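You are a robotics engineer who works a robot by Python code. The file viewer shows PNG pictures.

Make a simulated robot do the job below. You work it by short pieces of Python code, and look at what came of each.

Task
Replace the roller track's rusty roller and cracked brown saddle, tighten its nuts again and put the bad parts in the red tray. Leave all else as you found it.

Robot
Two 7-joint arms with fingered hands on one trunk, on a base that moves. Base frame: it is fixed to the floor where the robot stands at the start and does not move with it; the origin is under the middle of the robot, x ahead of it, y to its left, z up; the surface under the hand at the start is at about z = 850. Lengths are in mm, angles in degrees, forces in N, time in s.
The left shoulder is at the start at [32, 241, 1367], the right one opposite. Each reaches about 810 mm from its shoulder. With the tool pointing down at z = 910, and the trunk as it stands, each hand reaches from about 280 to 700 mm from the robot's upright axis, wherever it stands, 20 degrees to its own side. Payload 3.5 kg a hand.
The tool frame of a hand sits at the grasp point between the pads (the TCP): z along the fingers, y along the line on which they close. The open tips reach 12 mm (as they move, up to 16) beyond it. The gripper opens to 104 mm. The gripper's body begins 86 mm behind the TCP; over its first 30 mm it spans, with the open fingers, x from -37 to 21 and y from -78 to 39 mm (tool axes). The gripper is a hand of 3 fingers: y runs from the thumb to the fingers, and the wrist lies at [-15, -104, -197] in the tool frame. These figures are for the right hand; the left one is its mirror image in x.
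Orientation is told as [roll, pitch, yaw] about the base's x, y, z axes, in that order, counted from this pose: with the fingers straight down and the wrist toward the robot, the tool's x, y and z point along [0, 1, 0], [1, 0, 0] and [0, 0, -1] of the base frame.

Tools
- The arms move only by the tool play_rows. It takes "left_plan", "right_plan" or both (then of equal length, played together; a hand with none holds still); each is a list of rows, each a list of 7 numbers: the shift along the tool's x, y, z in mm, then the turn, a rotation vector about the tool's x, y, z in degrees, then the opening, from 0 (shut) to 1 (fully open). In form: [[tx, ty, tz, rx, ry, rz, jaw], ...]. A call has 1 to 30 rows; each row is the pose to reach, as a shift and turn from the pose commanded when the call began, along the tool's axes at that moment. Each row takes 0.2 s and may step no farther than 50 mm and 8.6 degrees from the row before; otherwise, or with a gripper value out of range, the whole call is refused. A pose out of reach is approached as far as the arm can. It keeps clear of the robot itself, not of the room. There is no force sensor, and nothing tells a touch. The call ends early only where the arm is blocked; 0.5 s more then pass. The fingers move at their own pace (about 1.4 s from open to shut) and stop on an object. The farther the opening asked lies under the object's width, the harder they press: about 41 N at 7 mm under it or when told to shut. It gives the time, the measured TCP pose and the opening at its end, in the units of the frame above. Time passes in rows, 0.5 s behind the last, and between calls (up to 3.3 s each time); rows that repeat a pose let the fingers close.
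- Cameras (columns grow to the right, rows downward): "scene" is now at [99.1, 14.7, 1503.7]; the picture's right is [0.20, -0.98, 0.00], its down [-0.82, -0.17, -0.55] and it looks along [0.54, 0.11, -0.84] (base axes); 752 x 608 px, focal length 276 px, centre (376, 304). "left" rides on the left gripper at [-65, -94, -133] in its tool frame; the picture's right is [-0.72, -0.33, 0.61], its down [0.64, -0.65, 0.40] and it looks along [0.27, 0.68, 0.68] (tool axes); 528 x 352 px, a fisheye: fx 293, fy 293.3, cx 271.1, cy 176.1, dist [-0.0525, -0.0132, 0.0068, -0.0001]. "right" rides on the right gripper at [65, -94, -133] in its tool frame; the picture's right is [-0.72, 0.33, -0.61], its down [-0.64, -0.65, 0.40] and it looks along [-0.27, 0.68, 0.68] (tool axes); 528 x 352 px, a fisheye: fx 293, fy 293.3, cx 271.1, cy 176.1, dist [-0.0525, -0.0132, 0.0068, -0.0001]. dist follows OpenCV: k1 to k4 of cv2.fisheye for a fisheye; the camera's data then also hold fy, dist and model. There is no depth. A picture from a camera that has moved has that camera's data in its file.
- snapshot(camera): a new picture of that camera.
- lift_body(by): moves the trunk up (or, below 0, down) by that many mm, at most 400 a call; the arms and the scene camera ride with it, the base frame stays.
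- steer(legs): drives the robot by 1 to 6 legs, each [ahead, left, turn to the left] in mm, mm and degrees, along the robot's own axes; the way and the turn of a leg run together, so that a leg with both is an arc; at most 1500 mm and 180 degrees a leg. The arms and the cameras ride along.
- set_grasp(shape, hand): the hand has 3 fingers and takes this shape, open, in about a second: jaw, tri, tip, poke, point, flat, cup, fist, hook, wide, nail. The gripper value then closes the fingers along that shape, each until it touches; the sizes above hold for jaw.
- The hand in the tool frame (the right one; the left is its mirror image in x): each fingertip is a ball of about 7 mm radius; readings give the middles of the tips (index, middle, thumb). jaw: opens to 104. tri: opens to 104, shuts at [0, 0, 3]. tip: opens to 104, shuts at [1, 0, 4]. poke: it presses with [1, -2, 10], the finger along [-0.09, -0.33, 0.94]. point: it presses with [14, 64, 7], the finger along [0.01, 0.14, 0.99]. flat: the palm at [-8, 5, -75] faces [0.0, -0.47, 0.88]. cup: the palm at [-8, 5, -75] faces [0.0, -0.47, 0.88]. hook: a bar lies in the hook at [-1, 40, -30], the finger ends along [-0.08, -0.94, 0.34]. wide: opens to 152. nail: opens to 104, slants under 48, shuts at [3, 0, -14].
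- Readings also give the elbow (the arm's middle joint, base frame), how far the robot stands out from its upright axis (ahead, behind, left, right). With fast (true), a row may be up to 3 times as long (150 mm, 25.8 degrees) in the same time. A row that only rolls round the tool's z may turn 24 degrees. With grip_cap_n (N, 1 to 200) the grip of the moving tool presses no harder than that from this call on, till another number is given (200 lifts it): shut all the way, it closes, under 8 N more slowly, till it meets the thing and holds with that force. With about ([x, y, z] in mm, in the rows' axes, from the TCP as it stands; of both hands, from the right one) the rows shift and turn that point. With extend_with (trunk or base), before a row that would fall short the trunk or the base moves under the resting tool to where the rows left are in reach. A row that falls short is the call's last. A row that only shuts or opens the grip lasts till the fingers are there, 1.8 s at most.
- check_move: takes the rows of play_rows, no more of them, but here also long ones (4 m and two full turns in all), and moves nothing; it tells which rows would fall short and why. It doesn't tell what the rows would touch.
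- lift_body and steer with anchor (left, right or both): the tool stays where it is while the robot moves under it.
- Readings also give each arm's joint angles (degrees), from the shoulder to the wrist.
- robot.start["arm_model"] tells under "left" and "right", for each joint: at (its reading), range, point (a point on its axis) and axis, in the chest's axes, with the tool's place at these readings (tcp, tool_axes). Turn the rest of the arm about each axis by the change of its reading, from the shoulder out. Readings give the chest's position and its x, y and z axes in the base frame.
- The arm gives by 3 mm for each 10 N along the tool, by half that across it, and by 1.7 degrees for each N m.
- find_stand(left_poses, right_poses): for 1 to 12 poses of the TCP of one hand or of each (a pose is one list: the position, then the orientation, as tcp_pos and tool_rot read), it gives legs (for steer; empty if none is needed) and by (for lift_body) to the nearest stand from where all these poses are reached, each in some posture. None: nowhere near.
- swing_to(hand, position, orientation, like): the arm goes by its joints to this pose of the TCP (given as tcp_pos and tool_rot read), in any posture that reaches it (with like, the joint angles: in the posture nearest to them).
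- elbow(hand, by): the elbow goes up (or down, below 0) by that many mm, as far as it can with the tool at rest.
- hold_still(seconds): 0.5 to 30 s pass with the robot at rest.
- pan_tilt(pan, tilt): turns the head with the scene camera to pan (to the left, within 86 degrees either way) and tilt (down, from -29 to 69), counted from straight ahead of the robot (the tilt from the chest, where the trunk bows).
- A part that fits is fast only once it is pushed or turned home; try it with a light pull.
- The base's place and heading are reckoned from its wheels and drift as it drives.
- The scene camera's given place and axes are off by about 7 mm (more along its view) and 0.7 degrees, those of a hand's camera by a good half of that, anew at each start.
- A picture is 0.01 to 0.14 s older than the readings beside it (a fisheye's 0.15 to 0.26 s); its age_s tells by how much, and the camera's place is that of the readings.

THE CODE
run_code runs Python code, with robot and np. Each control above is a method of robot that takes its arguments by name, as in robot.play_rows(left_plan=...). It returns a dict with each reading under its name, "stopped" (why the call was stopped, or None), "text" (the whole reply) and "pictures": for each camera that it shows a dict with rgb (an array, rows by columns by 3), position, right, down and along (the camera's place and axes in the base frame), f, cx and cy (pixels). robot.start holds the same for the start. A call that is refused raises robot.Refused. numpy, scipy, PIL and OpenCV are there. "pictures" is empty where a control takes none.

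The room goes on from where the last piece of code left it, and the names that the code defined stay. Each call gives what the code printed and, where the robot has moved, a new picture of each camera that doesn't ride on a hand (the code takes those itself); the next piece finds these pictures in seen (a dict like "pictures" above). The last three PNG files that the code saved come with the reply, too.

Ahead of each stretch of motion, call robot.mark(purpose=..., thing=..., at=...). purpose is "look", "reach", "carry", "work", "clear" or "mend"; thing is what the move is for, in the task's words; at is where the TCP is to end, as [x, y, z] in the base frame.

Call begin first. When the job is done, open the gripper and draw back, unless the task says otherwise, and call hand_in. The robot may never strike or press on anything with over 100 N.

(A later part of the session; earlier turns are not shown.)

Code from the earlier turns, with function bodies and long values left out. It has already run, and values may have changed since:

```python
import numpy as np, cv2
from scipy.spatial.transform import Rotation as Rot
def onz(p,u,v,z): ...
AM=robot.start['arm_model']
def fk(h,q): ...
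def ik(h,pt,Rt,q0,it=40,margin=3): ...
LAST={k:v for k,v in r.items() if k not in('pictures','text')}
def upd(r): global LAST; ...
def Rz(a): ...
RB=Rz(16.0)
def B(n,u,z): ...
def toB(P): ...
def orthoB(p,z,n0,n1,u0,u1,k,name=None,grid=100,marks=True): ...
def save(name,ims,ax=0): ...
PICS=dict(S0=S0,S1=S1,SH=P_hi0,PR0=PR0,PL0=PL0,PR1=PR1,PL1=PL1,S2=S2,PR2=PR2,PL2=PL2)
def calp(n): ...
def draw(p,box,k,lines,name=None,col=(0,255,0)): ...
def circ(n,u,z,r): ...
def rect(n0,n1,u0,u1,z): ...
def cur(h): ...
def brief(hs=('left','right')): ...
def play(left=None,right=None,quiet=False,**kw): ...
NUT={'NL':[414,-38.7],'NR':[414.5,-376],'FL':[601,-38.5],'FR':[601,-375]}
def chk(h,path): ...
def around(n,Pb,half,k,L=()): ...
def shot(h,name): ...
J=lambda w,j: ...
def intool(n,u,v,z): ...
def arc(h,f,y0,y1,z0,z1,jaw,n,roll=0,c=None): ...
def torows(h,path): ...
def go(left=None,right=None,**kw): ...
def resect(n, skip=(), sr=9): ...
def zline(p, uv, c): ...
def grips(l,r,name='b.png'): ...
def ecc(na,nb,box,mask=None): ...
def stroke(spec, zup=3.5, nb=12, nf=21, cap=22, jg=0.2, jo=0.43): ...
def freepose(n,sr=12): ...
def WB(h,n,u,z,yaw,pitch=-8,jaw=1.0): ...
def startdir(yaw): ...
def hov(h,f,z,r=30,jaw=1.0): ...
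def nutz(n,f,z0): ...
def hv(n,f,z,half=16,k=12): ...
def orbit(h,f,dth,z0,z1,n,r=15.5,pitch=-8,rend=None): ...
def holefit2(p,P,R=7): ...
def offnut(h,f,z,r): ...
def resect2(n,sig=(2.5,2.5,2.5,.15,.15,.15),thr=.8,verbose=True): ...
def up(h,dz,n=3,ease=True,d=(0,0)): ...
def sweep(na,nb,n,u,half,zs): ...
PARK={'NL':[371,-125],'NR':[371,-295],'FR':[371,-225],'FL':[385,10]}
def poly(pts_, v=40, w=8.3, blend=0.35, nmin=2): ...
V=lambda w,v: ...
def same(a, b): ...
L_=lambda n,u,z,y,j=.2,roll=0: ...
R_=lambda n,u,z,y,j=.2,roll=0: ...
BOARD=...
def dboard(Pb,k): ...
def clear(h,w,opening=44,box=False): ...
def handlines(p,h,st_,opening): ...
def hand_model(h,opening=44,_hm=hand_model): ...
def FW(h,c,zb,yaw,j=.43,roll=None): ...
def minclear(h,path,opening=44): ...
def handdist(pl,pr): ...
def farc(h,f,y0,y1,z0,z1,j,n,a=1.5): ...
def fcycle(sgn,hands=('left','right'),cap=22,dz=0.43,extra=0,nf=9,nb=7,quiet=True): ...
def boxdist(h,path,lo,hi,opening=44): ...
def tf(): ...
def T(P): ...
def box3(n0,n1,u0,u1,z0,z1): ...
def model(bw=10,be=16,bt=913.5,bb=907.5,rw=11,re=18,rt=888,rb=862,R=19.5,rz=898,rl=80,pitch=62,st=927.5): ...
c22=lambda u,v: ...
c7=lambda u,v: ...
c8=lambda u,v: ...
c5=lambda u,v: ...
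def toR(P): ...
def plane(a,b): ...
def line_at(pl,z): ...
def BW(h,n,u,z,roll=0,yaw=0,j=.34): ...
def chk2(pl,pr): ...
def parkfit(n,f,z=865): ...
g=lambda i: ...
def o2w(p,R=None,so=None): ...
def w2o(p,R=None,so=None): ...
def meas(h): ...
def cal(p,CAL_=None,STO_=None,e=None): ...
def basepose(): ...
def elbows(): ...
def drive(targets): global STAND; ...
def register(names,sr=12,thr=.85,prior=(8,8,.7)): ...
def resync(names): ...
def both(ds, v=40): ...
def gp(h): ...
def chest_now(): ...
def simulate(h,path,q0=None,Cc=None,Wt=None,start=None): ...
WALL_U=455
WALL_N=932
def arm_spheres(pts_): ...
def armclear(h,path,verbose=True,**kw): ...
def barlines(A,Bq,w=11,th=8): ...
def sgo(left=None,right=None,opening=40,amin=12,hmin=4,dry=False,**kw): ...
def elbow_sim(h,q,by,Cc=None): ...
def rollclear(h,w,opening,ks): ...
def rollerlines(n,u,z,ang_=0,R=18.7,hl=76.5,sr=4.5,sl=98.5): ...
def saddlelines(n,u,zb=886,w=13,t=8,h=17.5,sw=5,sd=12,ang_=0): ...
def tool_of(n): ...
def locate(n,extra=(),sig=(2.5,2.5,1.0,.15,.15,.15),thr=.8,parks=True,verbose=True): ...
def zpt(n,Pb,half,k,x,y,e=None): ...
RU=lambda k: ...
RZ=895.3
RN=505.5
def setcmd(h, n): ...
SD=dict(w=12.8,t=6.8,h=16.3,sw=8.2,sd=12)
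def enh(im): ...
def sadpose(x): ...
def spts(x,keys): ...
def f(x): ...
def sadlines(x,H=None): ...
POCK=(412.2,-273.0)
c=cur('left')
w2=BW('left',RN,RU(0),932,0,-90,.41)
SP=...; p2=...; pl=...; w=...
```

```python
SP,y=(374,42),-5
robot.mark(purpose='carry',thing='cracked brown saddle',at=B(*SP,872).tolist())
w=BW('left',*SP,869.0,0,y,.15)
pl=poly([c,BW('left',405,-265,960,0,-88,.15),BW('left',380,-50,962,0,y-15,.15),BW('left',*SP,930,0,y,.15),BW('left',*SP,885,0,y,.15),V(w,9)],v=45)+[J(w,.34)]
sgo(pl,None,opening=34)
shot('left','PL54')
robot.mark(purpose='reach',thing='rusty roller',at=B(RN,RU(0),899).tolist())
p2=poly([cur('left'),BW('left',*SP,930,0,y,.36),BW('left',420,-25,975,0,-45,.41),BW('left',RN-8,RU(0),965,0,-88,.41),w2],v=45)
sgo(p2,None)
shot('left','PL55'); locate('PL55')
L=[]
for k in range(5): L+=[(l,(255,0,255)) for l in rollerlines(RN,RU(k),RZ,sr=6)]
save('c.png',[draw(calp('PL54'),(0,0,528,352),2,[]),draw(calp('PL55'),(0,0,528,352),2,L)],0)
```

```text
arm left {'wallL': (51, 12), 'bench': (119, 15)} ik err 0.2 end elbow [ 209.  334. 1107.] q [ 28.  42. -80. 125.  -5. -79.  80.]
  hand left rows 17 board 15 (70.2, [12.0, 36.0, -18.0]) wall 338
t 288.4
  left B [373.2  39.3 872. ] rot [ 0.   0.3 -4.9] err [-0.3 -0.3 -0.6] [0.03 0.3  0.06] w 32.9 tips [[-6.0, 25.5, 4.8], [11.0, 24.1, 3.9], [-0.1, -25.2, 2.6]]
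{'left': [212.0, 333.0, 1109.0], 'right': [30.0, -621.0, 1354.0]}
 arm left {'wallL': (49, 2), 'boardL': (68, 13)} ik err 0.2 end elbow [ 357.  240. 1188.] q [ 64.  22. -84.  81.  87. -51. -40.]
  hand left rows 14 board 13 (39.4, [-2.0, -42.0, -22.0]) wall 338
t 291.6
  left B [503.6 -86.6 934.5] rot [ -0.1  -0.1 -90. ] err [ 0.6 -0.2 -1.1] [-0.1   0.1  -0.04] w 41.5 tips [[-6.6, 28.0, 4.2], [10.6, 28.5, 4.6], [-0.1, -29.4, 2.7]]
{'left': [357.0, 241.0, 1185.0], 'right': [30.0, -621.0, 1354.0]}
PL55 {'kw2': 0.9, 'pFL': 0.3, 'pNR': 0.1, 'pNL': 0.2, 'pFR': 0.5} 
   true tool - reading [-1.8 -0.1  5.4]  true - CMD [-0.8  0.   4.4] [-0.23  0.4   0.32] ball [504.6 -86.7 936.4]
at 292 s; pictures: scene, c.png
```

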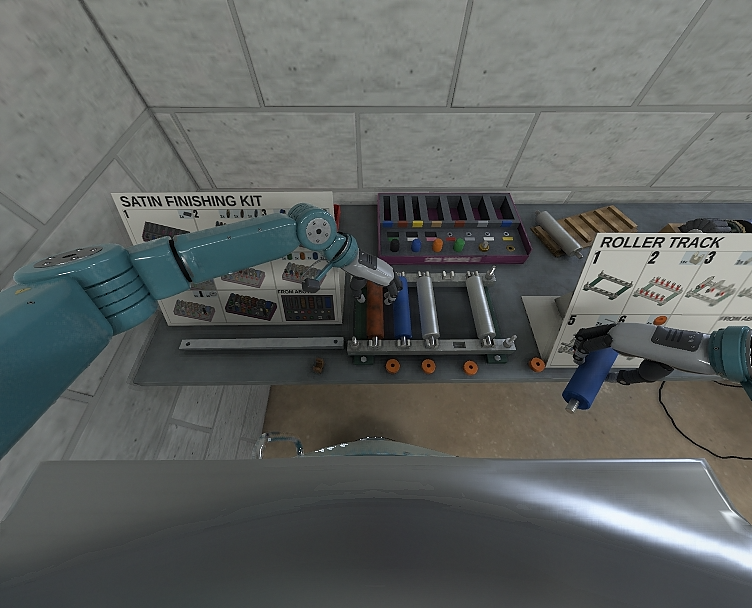

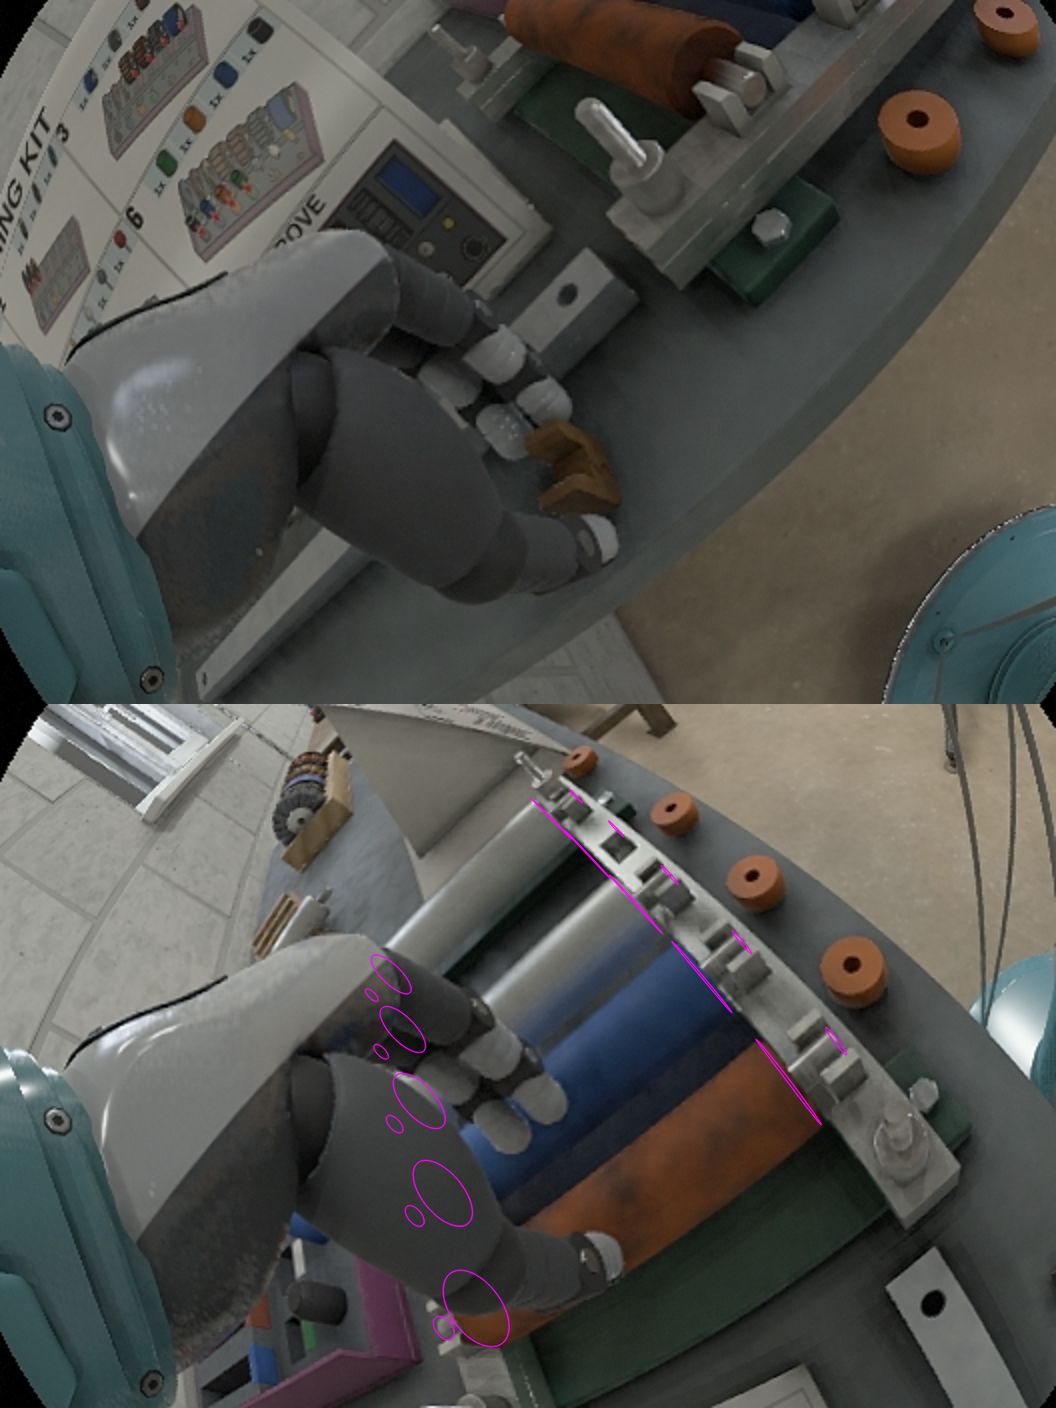

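```python
shot('left','PL56'); print(PICS['PL55'].get('age_s'),PICS['PL56'].get('age_s'),np.abs(PICS['PL55']['rgb'].astype(int)-PICS['PL56']['rgb']).mean())
locate('PL56'); locate('PL56',thr=.99)
L=[circ(*NUT[f][:2],926.5,3.5) for f in NUT]+[circ(*NUT[f][:2],901.5,8) for f in NUT]+[circ(*PARK[f][:2],865,14.5) for f in PARK]+[rect(400.4,424.4,-395.5,-25.5,885.2),rect(POCK[0]-7.5,POCK[0]+7.5,POCK[1]-13.7,POCK[1]+13.7,885.2),circ(430,4,867.5,5)]
for k in (0,1,2,4): L+=saddlelines(412.4,RU(k),885.2,**SD)
L+=saddlelines(599,RU(0),885.2,**SD)
save('a.png',[draw(calp('PL56'),(180,0,528,352),5,L)],0)
```

```text
0.243 0.243 2.995084007690542
PL56 {'kw2': 0.8, 'pFL': 0.3, 'pNR': 0.1, 'pNL': 0.2, 'pFR': 0.4} 
   true tool - reading [-1.8 -0.1  5.3]  true - CMD [-0.9  0.   4.4] [-0.24  0.4   0.33] ball [504.6 -86.7 936.4]
PL56 {'pFL': 0.3, 'pNR': 0.4, 'pNL': 0.6} 
   true tool - reading [-2.2 -2.3  3.4]  true - CMD [-1.2 -2.1  2.5] [-0.38  0.28  0.14] ball [504.2 -88.8 934.4]
at 292 s; pictures: a.png
```

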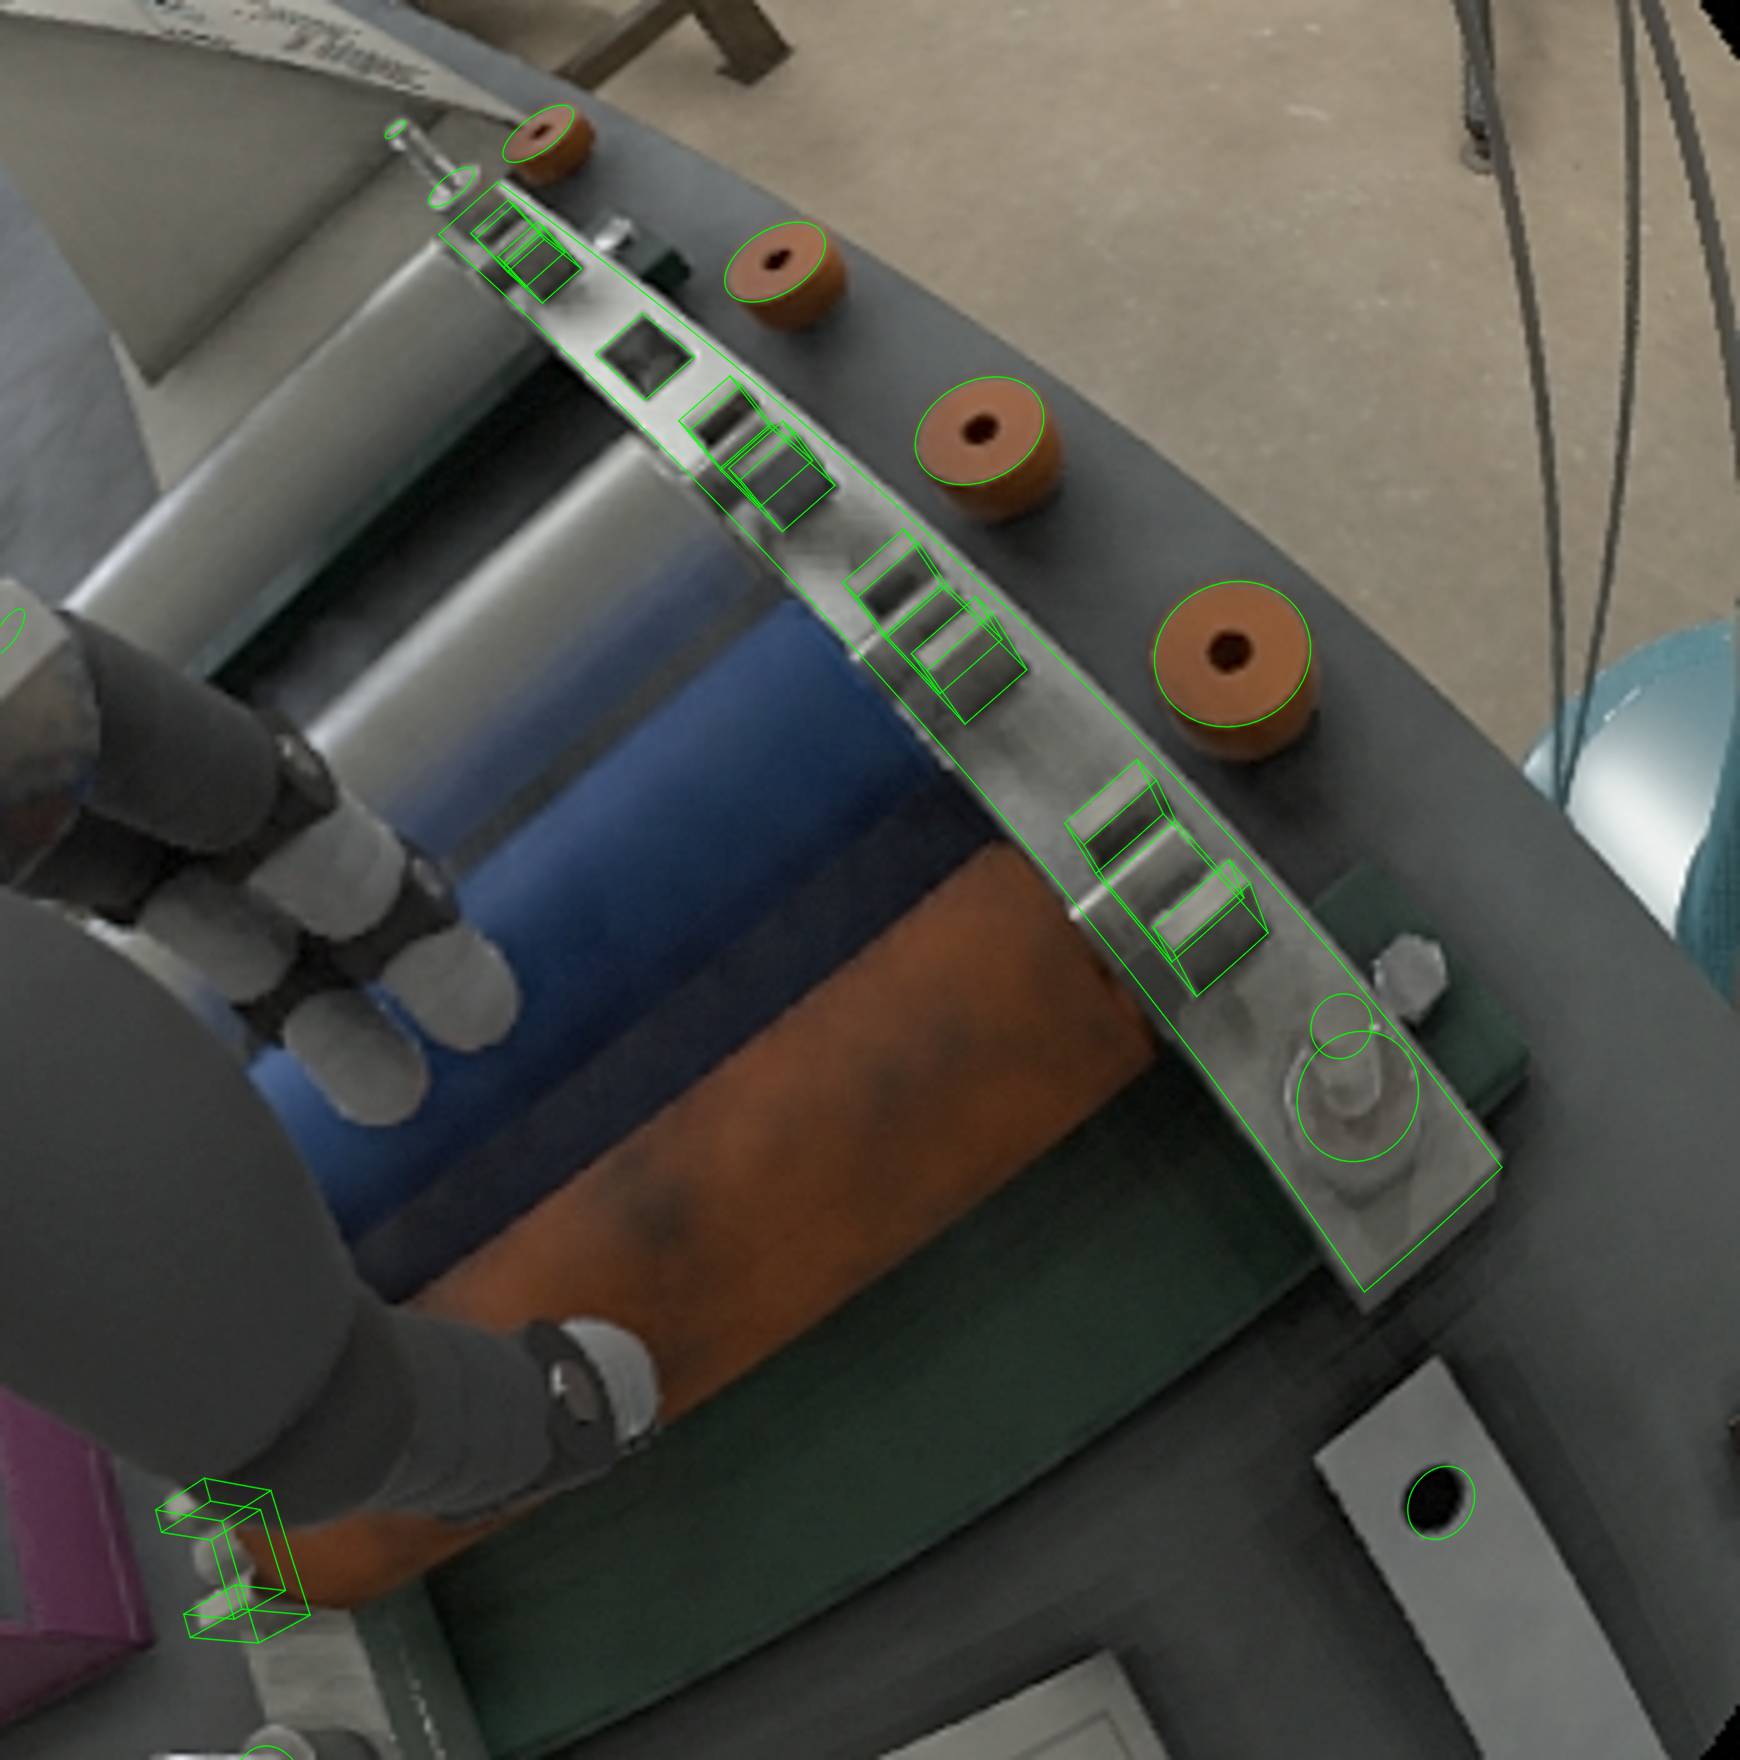

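```python
upd(robot.hold_still(seconds=0.5)); brief(['left'])
shot('left','PL57'); locate('PL57'); print(np.abs(PICS['PL57']['rgb'].astype(int)-PICS['PL56']['rgb']).mean())
```

```text
left B [503.3 -86.6 934.6] rot [  0.   -0.1 -90. ] err [ 0.3 -0.2 -1. ] [-0.1   0.   -0.04] w 41.5 tips [[-6.6, 28.0, 4.2], [10.6, 28.5, 4.6], [-0.1, -29.4, 2.7]]
PL57 {'kw2': 0.2, 'pFL': 0.1, 'pNR': 0.1, 'pNL': 0.1, 'pFR': 0.1} 
   true tool - reading [0.4 0.7 0. ]  true - CMD [ 1.   0.8 -0.8] [-0.11  0.14 -0.02] ball [506.5 -85.9 931.2]
10.333216755624425
at 292 s; pictures: scene
```

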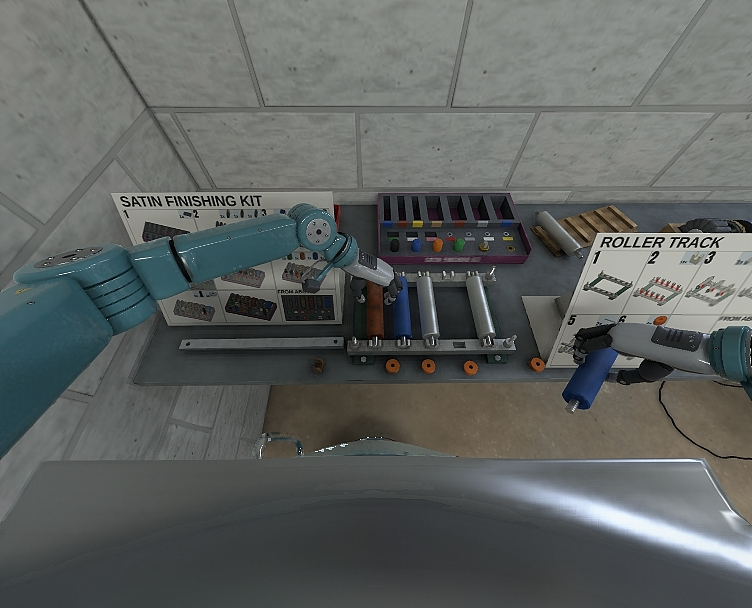

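```python
def look(*pairs,wait=True):
    if wait: upd(robot.hold_still(seconds=0.5))
    for h,n in pairs: shot(h,n)
setcmd('left','PL57')
w=BW('left',RN,RU(0),RZ,0,-90,.41)
pl=poly([cur('left'),BW('left',RN,RU(0),918,0,-90,.41),V(w,14)],v=14)
play(pl+[J(w,.26)],None,grip_cap_n=30)
robot.mark(purpose='carry',thing='rusty roller',at=B(RN,RU(0),945).tolist())
pl=up('left',45,5); print(minclear('left',pl,37))
play(pl,None)
shot('left','PL58'); shot('right','PR58')
save('c.png',[draw(calp(n),(0,0,528,352),2,[]) for n in('PL58','PR58')],0)
```

```text
t 294.1
  left B [502.5 -87.7 900.4] rot [ -0.1  -0.3 -90. ] err [-0.5 -1.3  1.5] [-0.3   0.1  -0.04] w 32.8 tips [[-5.8, 22.5, 3.7], [10.9, 22.8, 2.7], [0.5, -23.7, 3.0]]
(0, (30.6, [15.0, -62.0, -145.0]))
t 295.7
  left B [502.6 -87.4 944.4] rot [ -0.1  -0.1 -90. ] err [-0.4 -1.   0.5] [-0.1   0.1  -0.04] w 29.5 tips [[-4.7, 22.0, 3.9], [11.3, 22.7, 4.3], [0.5, -23.7, 3.0]]
at 296 s; pictures: scene, c.png
```

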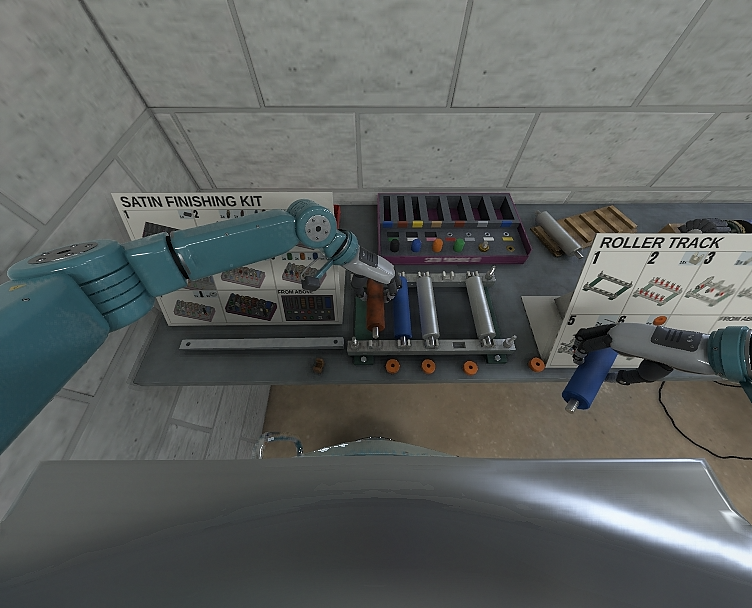

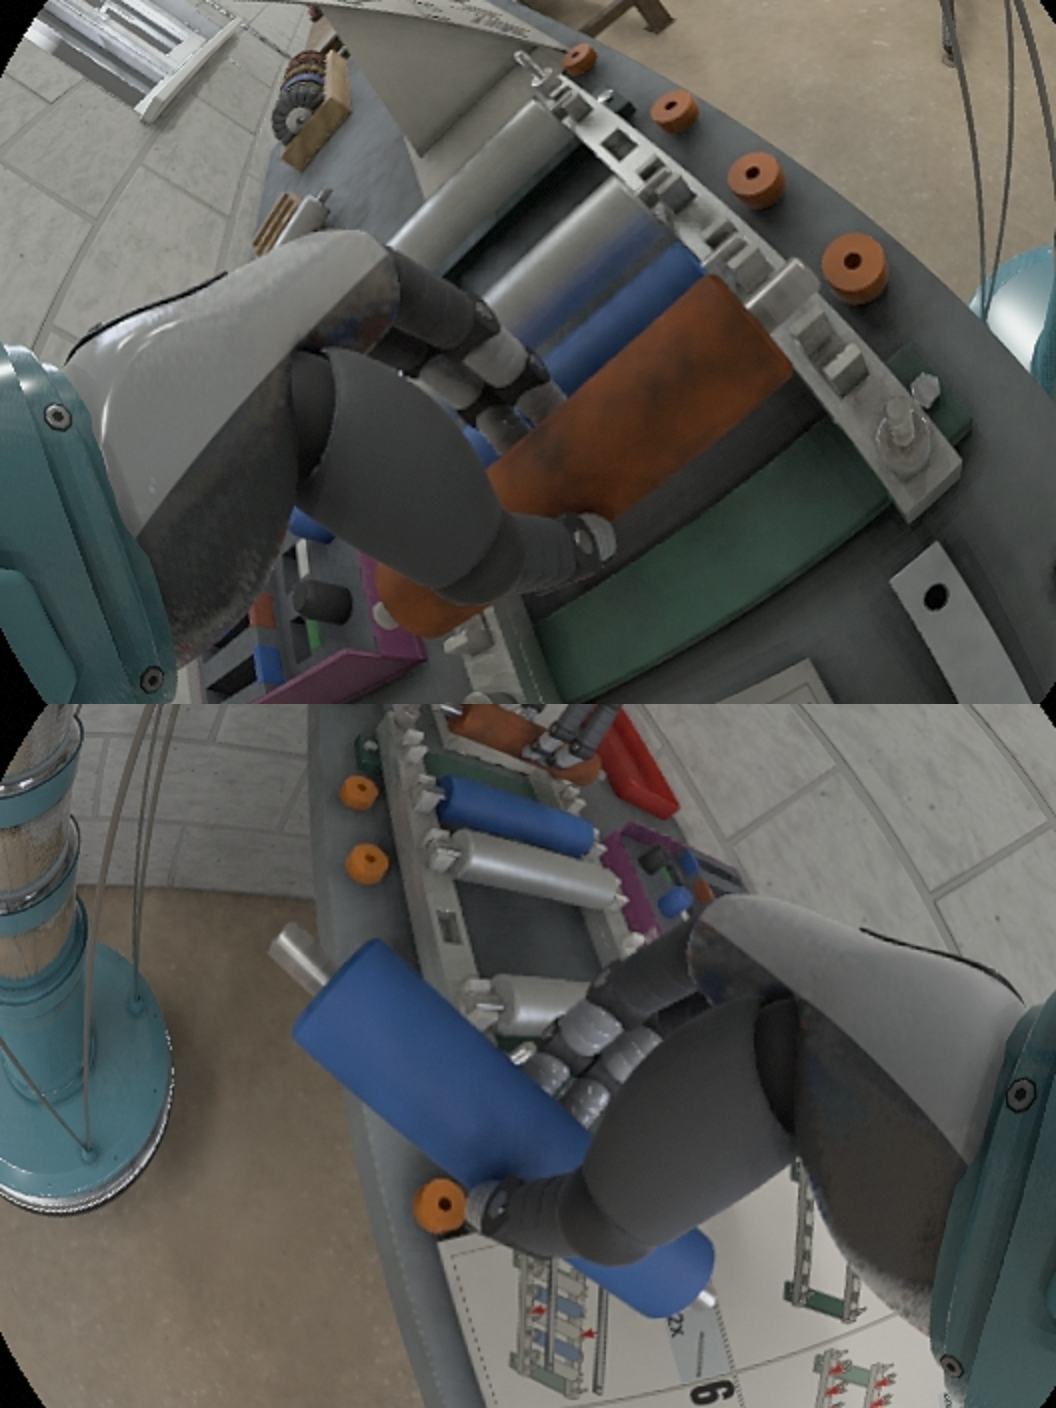

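```python
print(BOARD,WALL_U,WALL_N)
p=calp('PL25'); print(toB(p['position']).round())
save('a.png',[draw(p,(0,0,528,352),3,[rect(785,925,30,310,886)]+saddlelines(728,232,851.5,12.8,6.8,25,8.2,15,100))],0)
save('b.png',[enh(around('PL25',[728,232,864],20,20,l)) for l in ([],saddlelines(728,232,851.5,12.8,6.8,25,8.2,15,100))],1)
```

```text
{'L': (array([484., 852.]), array([ 634.4, 1115. ]), -6, 430), 'R': (array([364., 855.]), array([ 522., 1114.]), -900, -467)} 455 932
[ 673. -157. 1044.]
at 296 s; pictures: a.png, b.png
```

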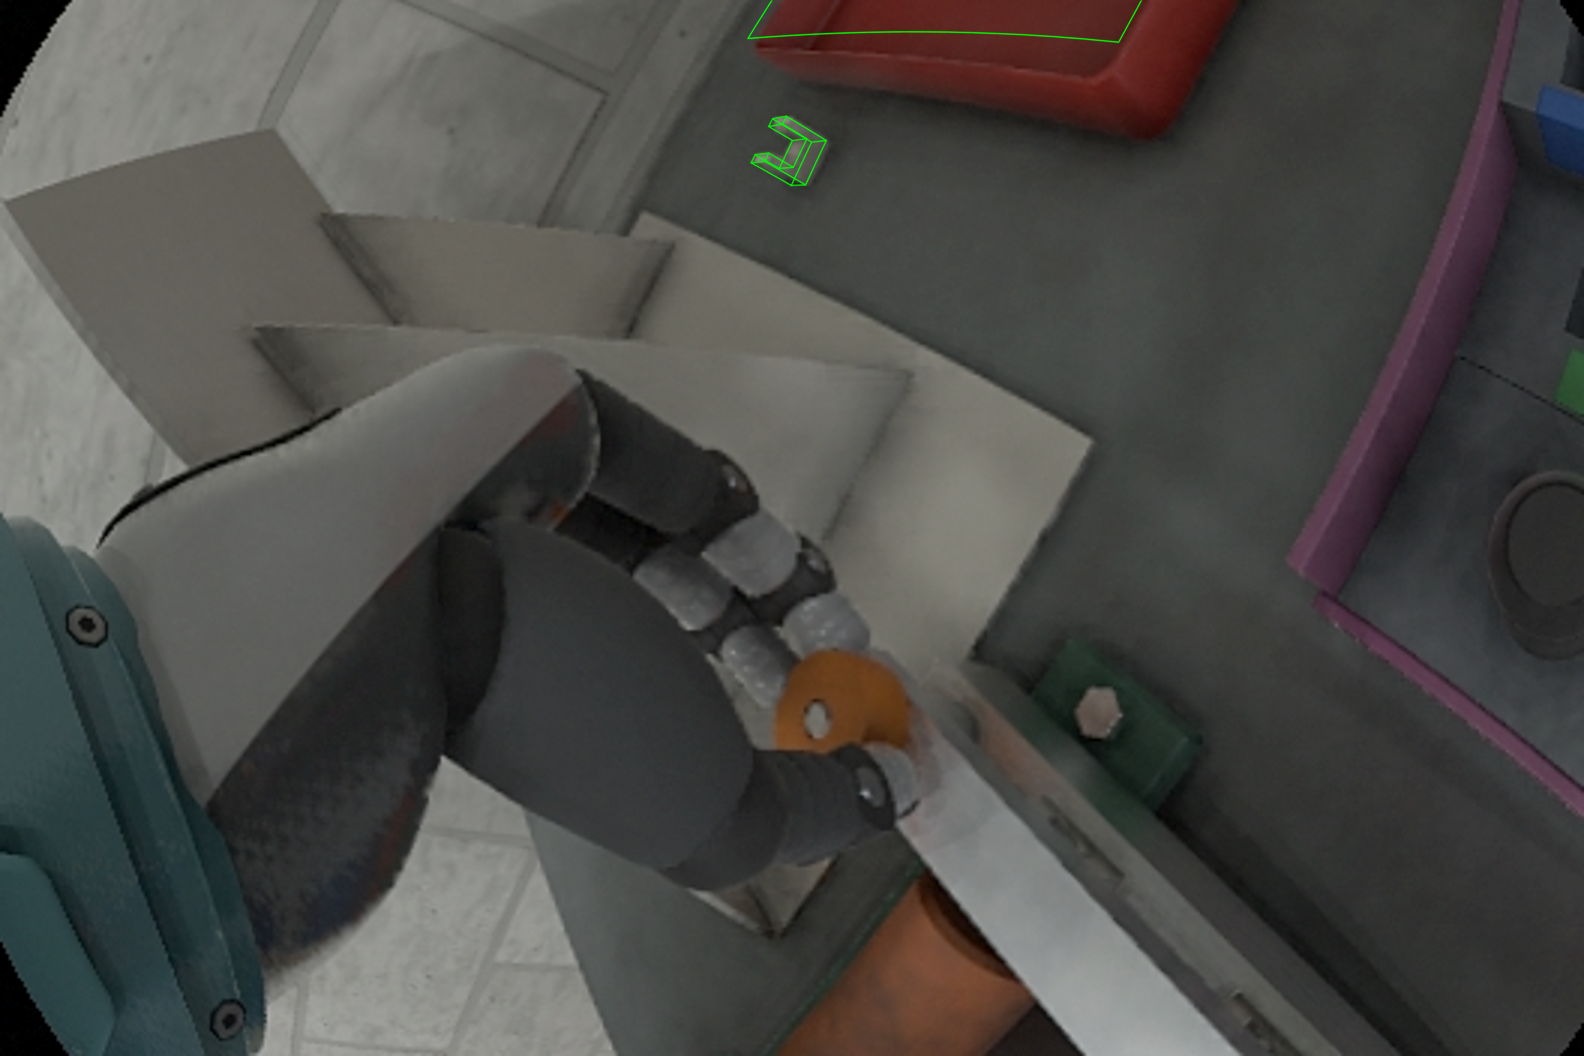

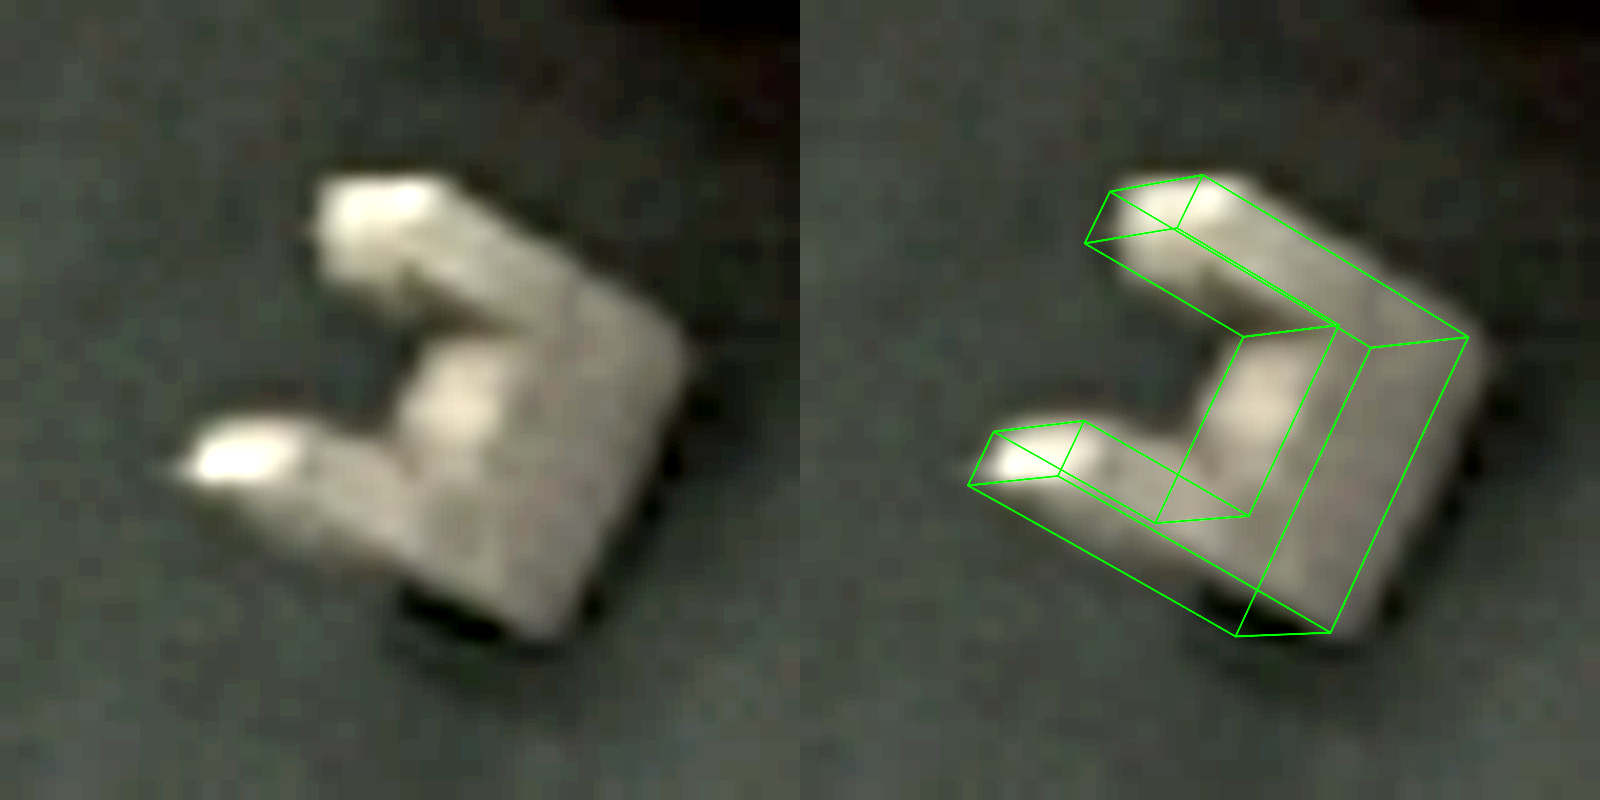

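```python
print('tray',[toB(onz(p,x/3,y/3,z)).round().tolist() for x,y,z in [(755,45,886),(1100,80,886),(1160,138,852),(790,78,852),(1092,440,854),(642,212,854)]])
_,_,pts,_=fk('left',AM['left']['at']); print(pts.round(),np.linalg.norm(pts[3]-pts[1]),np.linalg.norm(pts[5]-pts[3]))
C,cc=chest_now(); print(toB(cc).round(),basepose())
def chestB(n0,u0,hd,z,bow=-2.9):
    C=Rz(hd+16)@Rot.from_euler('y',bow,degrees=True).as_matrix(); return C,B(n0,u0,z)+Rz(hd+16)@[375*np.sin(np.radians(bow)),0,0]
print(toB(chestB(63,-85,0,1327.5)[1]).round())
def clr(pts_):
    P,R=arm_spheres(pts_); return min((d-R).min() for d in (WALL_U-P[:,1],WALL_N-P[:,0],dboard(P,'L'),dboard(P,'R')))
rng=np.random.default_rng(0)
def family(h,w,Cc,seeds=None,step=4):
    # all postures (along the elbow's swing) that reach pose w
    C,c=Cc; pt=C.T@(w[0]-c); Rt=C.T@w[1]; rg=np.array(AM[h]['range']); out=[]
    for s in (seeds if seeds is not None else [rg[:,0]+rng.random(7)*(rg[:,1]-rg[:,0]) for _ in range(12)]):
        q,ok=ik(h,pt,Rt,s,it=60)
        if ok:
            pts_=(fk(h,q)[2]@C.T+c)@RB; out.append((clr(pts_),q,pts_[3],np.minimum(q-rg[:,0],rg[:,1]-q).min()))
    return sorted(out,key=lambda o:-min(o[0],3*o[3]+10))
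import time; t0=time.time()
wS=BW('left',728,232,869,0,190,.34); print(clear('left',wS,34))
for n0,u0,hd in ((160,100,-55),(160,130,-75),(160,130,-90),(160,60,-40),(160,150,-60)):
    for z in (1300,1380,1450):
        F=family('left',wS,chestB(n0,u0,hd,z))
        print(n0,u0,hd,z,len(F),[(round(o[0]),o[2].round().tolist(),o[1].round().tolist()) for o in F[:1]])
print(time.time()-t0)
```

```text
tray [[779.0, 290.0, 886.0], [769.0, 28.0, 886.0], [771.0, 30.0, 852.0], [776.0, 305.0, 852.0], [675.0, -5.0, 854.0], [667.0, 412.0, 854.0]]
[[  20.  174.    0.]
 [  20.  240.    0.]
 [  40.  256.  -87.]
 [ 115.  283. -284.]
 [ 177.  252. -222.]
 [ 255.  192.  -59.]
 [ 289.  192. -102.]] 303.0323250084057 279.9209888522116
[  81.  -85. 1328.] (np.float64(63.3), np.float64(-84.8), np.float64(-0.34))
[  44.  -85. 1328.]
(117.7, [-5.0, 18.0, -98.0])
160 100 -55 1300 4 [(44, [634.0, 132.0, 1236.0], [77.0, 29.0, 134.0, 61.0, 63.0, 87.0, -20.0])]
160 100 -55 1380 8 [(33, [613.0, 175.0, 1231.0], [54.0, 31.0, 131.0, 37.0, 82.0, 91.0, -11.0])]
160 100 -55 1450 0 []
160 130 -75 1300 6 [(42, [662.0, 77.0, 1223.0], [69.0, 46.0, 134.0, 73.0, 71.0, 87.0, -33.0])]
160 130 -75 1380 6 [(45, [643.0, 110.0, 1231.0], [47.0, 44.0, 144.0, 55.0, -96.0, -89.0, 155.0])]
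160 130 -75 1450 0 []
160 130 -90 1300 6 [(60, [703.0, 138.0, 1297.0], [-8.0, 94.0, -108.0, 72.0, 26.0, 65.0, -19.0])]
160 130 -90 1380 8 [(60, [690.0, 160.0, 1298.0], [-24.0, 78.0, -87.0, 54.0, 22.0, 66.0, -14.0])]
160 130 -90 1450 0 []
160 60 -40 1300 5 [(-11, [583.0, 173.0, 1178.0], [62.0, 18.0, 104.0, 38.0, 94.0, 105.0, -10.0])]
160 60 -40 1380 0 []
160 60 -40 1450 0 []
160 150 -60 1300 6 [(26, [651.0, 363.0, 1242.0], [40.0, 79.0, -84.0, 65.0, -51.0, 78.0, 39.0])]
160 150 -60 1380 9 [(60, [650.0, 298.0, 1273.0], [48.0, 63.0, -114.0, 44.0, -29.0, 72.0, 22.0])]
160 150 -60 1450 0 []
7.736368656158447
at 296 s; pictures: none, as the robot has not moved
```

```python
ims=[]
for n in ('PL54','PR53','S0','PL0'):
    p=calp(n); print(n,toB(p['position']).round())
    im=orthoB(p,0,-400,950,-1200,600,0.5,grid=200); ims.append((255*(im/255.)**.7).astype(np.uint8))
save('a.png',[np.concatenate(ims[:2],1),np.concatenate(ims[2:],1)],0)
```

```text
PL54 [ 274.  -19. 1007.]
PR53 [ 204. -478. 1146.]
S0 [ 107.  -19. 1498.]
PL0 [ 298.   25. 1238.]
at 296 s; pictures: a.png
```

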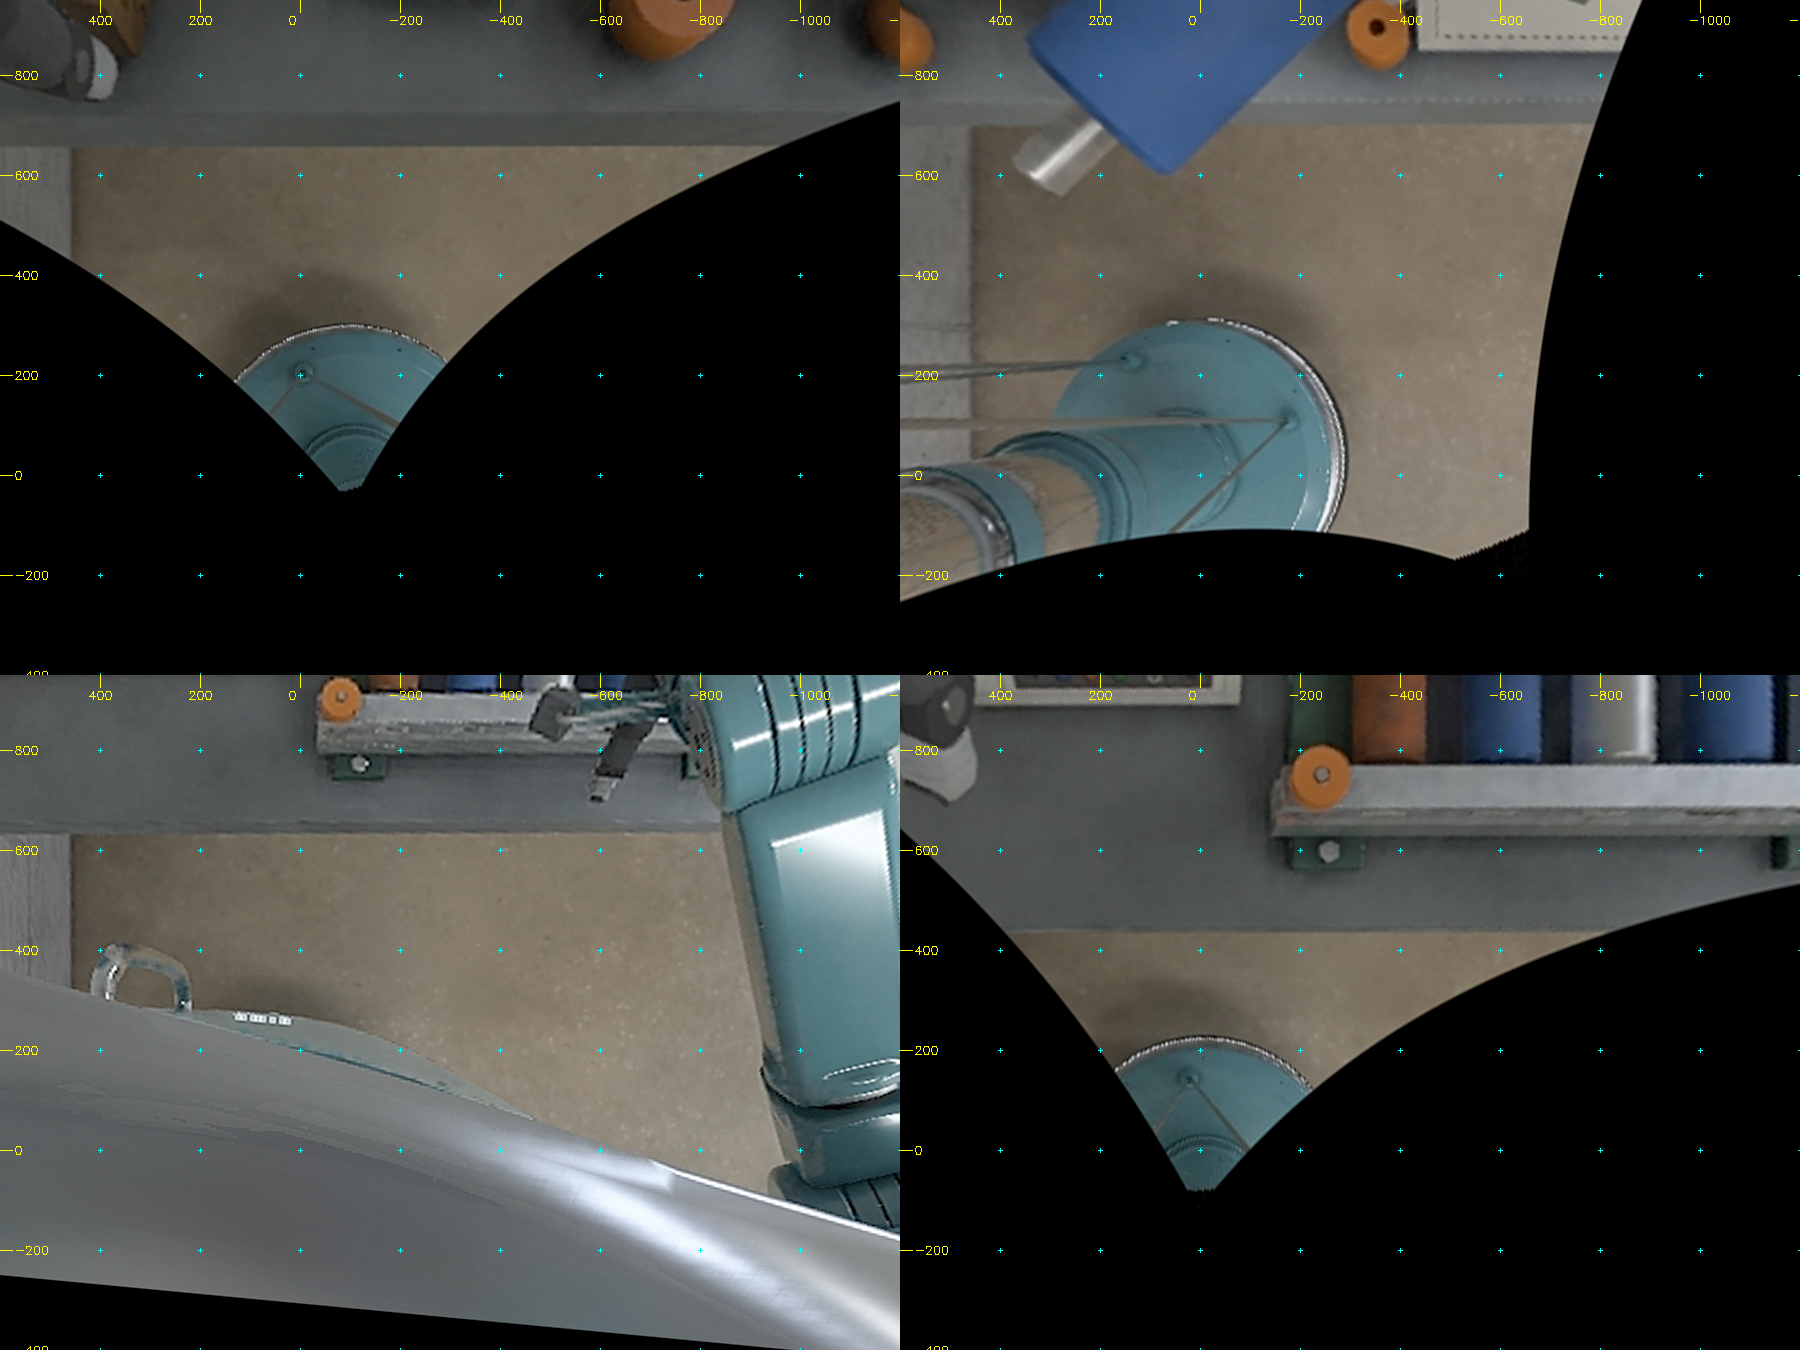

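```python
ims=[]
for n in ('PL51','PL58','PR47','PR53','SH','PL24'):
    p=calp(n); print(n,toB(p['position']).round())
    im=orthoB(p,0,-1400,600,-1800,600,0.25,grid=400); ims.append((255*(im/255.)**.7).astype(np.uint8))
save('a.png',[np.concatenate(ims[:3],1),np.concatenate(ims[3:],1)],0)
print(robot.start['text'][:1500])
```

```text
PL51 [ 342. -182. 1061.]
PL58 [ 435.    7. 1080.]
PR47 [ 441. -371. 1065.]
PR53 [ 204. -478. 1146.]
SH [  68.  -77. 1789.]
PL24 [ 471.  -87. 1042.]
clock: 0.0
left_tcp_pos: [369.5, 177.3, 1101.9]
left_tool_rot: [0.0, -0.1, 0.0]
left_width: 103.7
left_shape: jaw
left_fingertips: [[-6.3, 58.6, 2.5], [11.0, 58.8, 4.3], [-0.3, -59.2, 2.4]]
left_joint angles: [13.3, 9.7, -17.1, 141.4, 1.1, -114.1, 20.1]
left_elbow: [119.1, 285.6, 1078.5]
right_tcp_pos: [423.4, -115.8, 985.9]
right_tool_rot: [0.0, 0.0, 0.0]
right_width: 103.5
right_shape: jaw
right_fingertips: [[5.7, 57.9, 2.4], [-11.8, 59.5, 3.5], [-0.3, -59.1, 2.2]]
right_joint angles: [15.5, 15.9, -36.4, 115.7, -1.9, -87.7, 39.2]
right_elbow: [123.6, -305.7, 1084.4]
trunk travel left (down, up): [-462.0, 292.0]
robot x, y, heading: [-0.7, 1.6, 0.2]
stands out: [499.0, 240.0, 344.0, 374.0]
chest position: [13.0, -0.8, 1367.0]
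chest axes: [[0.9994, 0.0, -0.0346], [0.0, 1.0, 0.0], [0.0346, 0.0, 0.9994]]
head pan, tilt: [11.4, 56.9]
at 296 s; pictures: a.png
```

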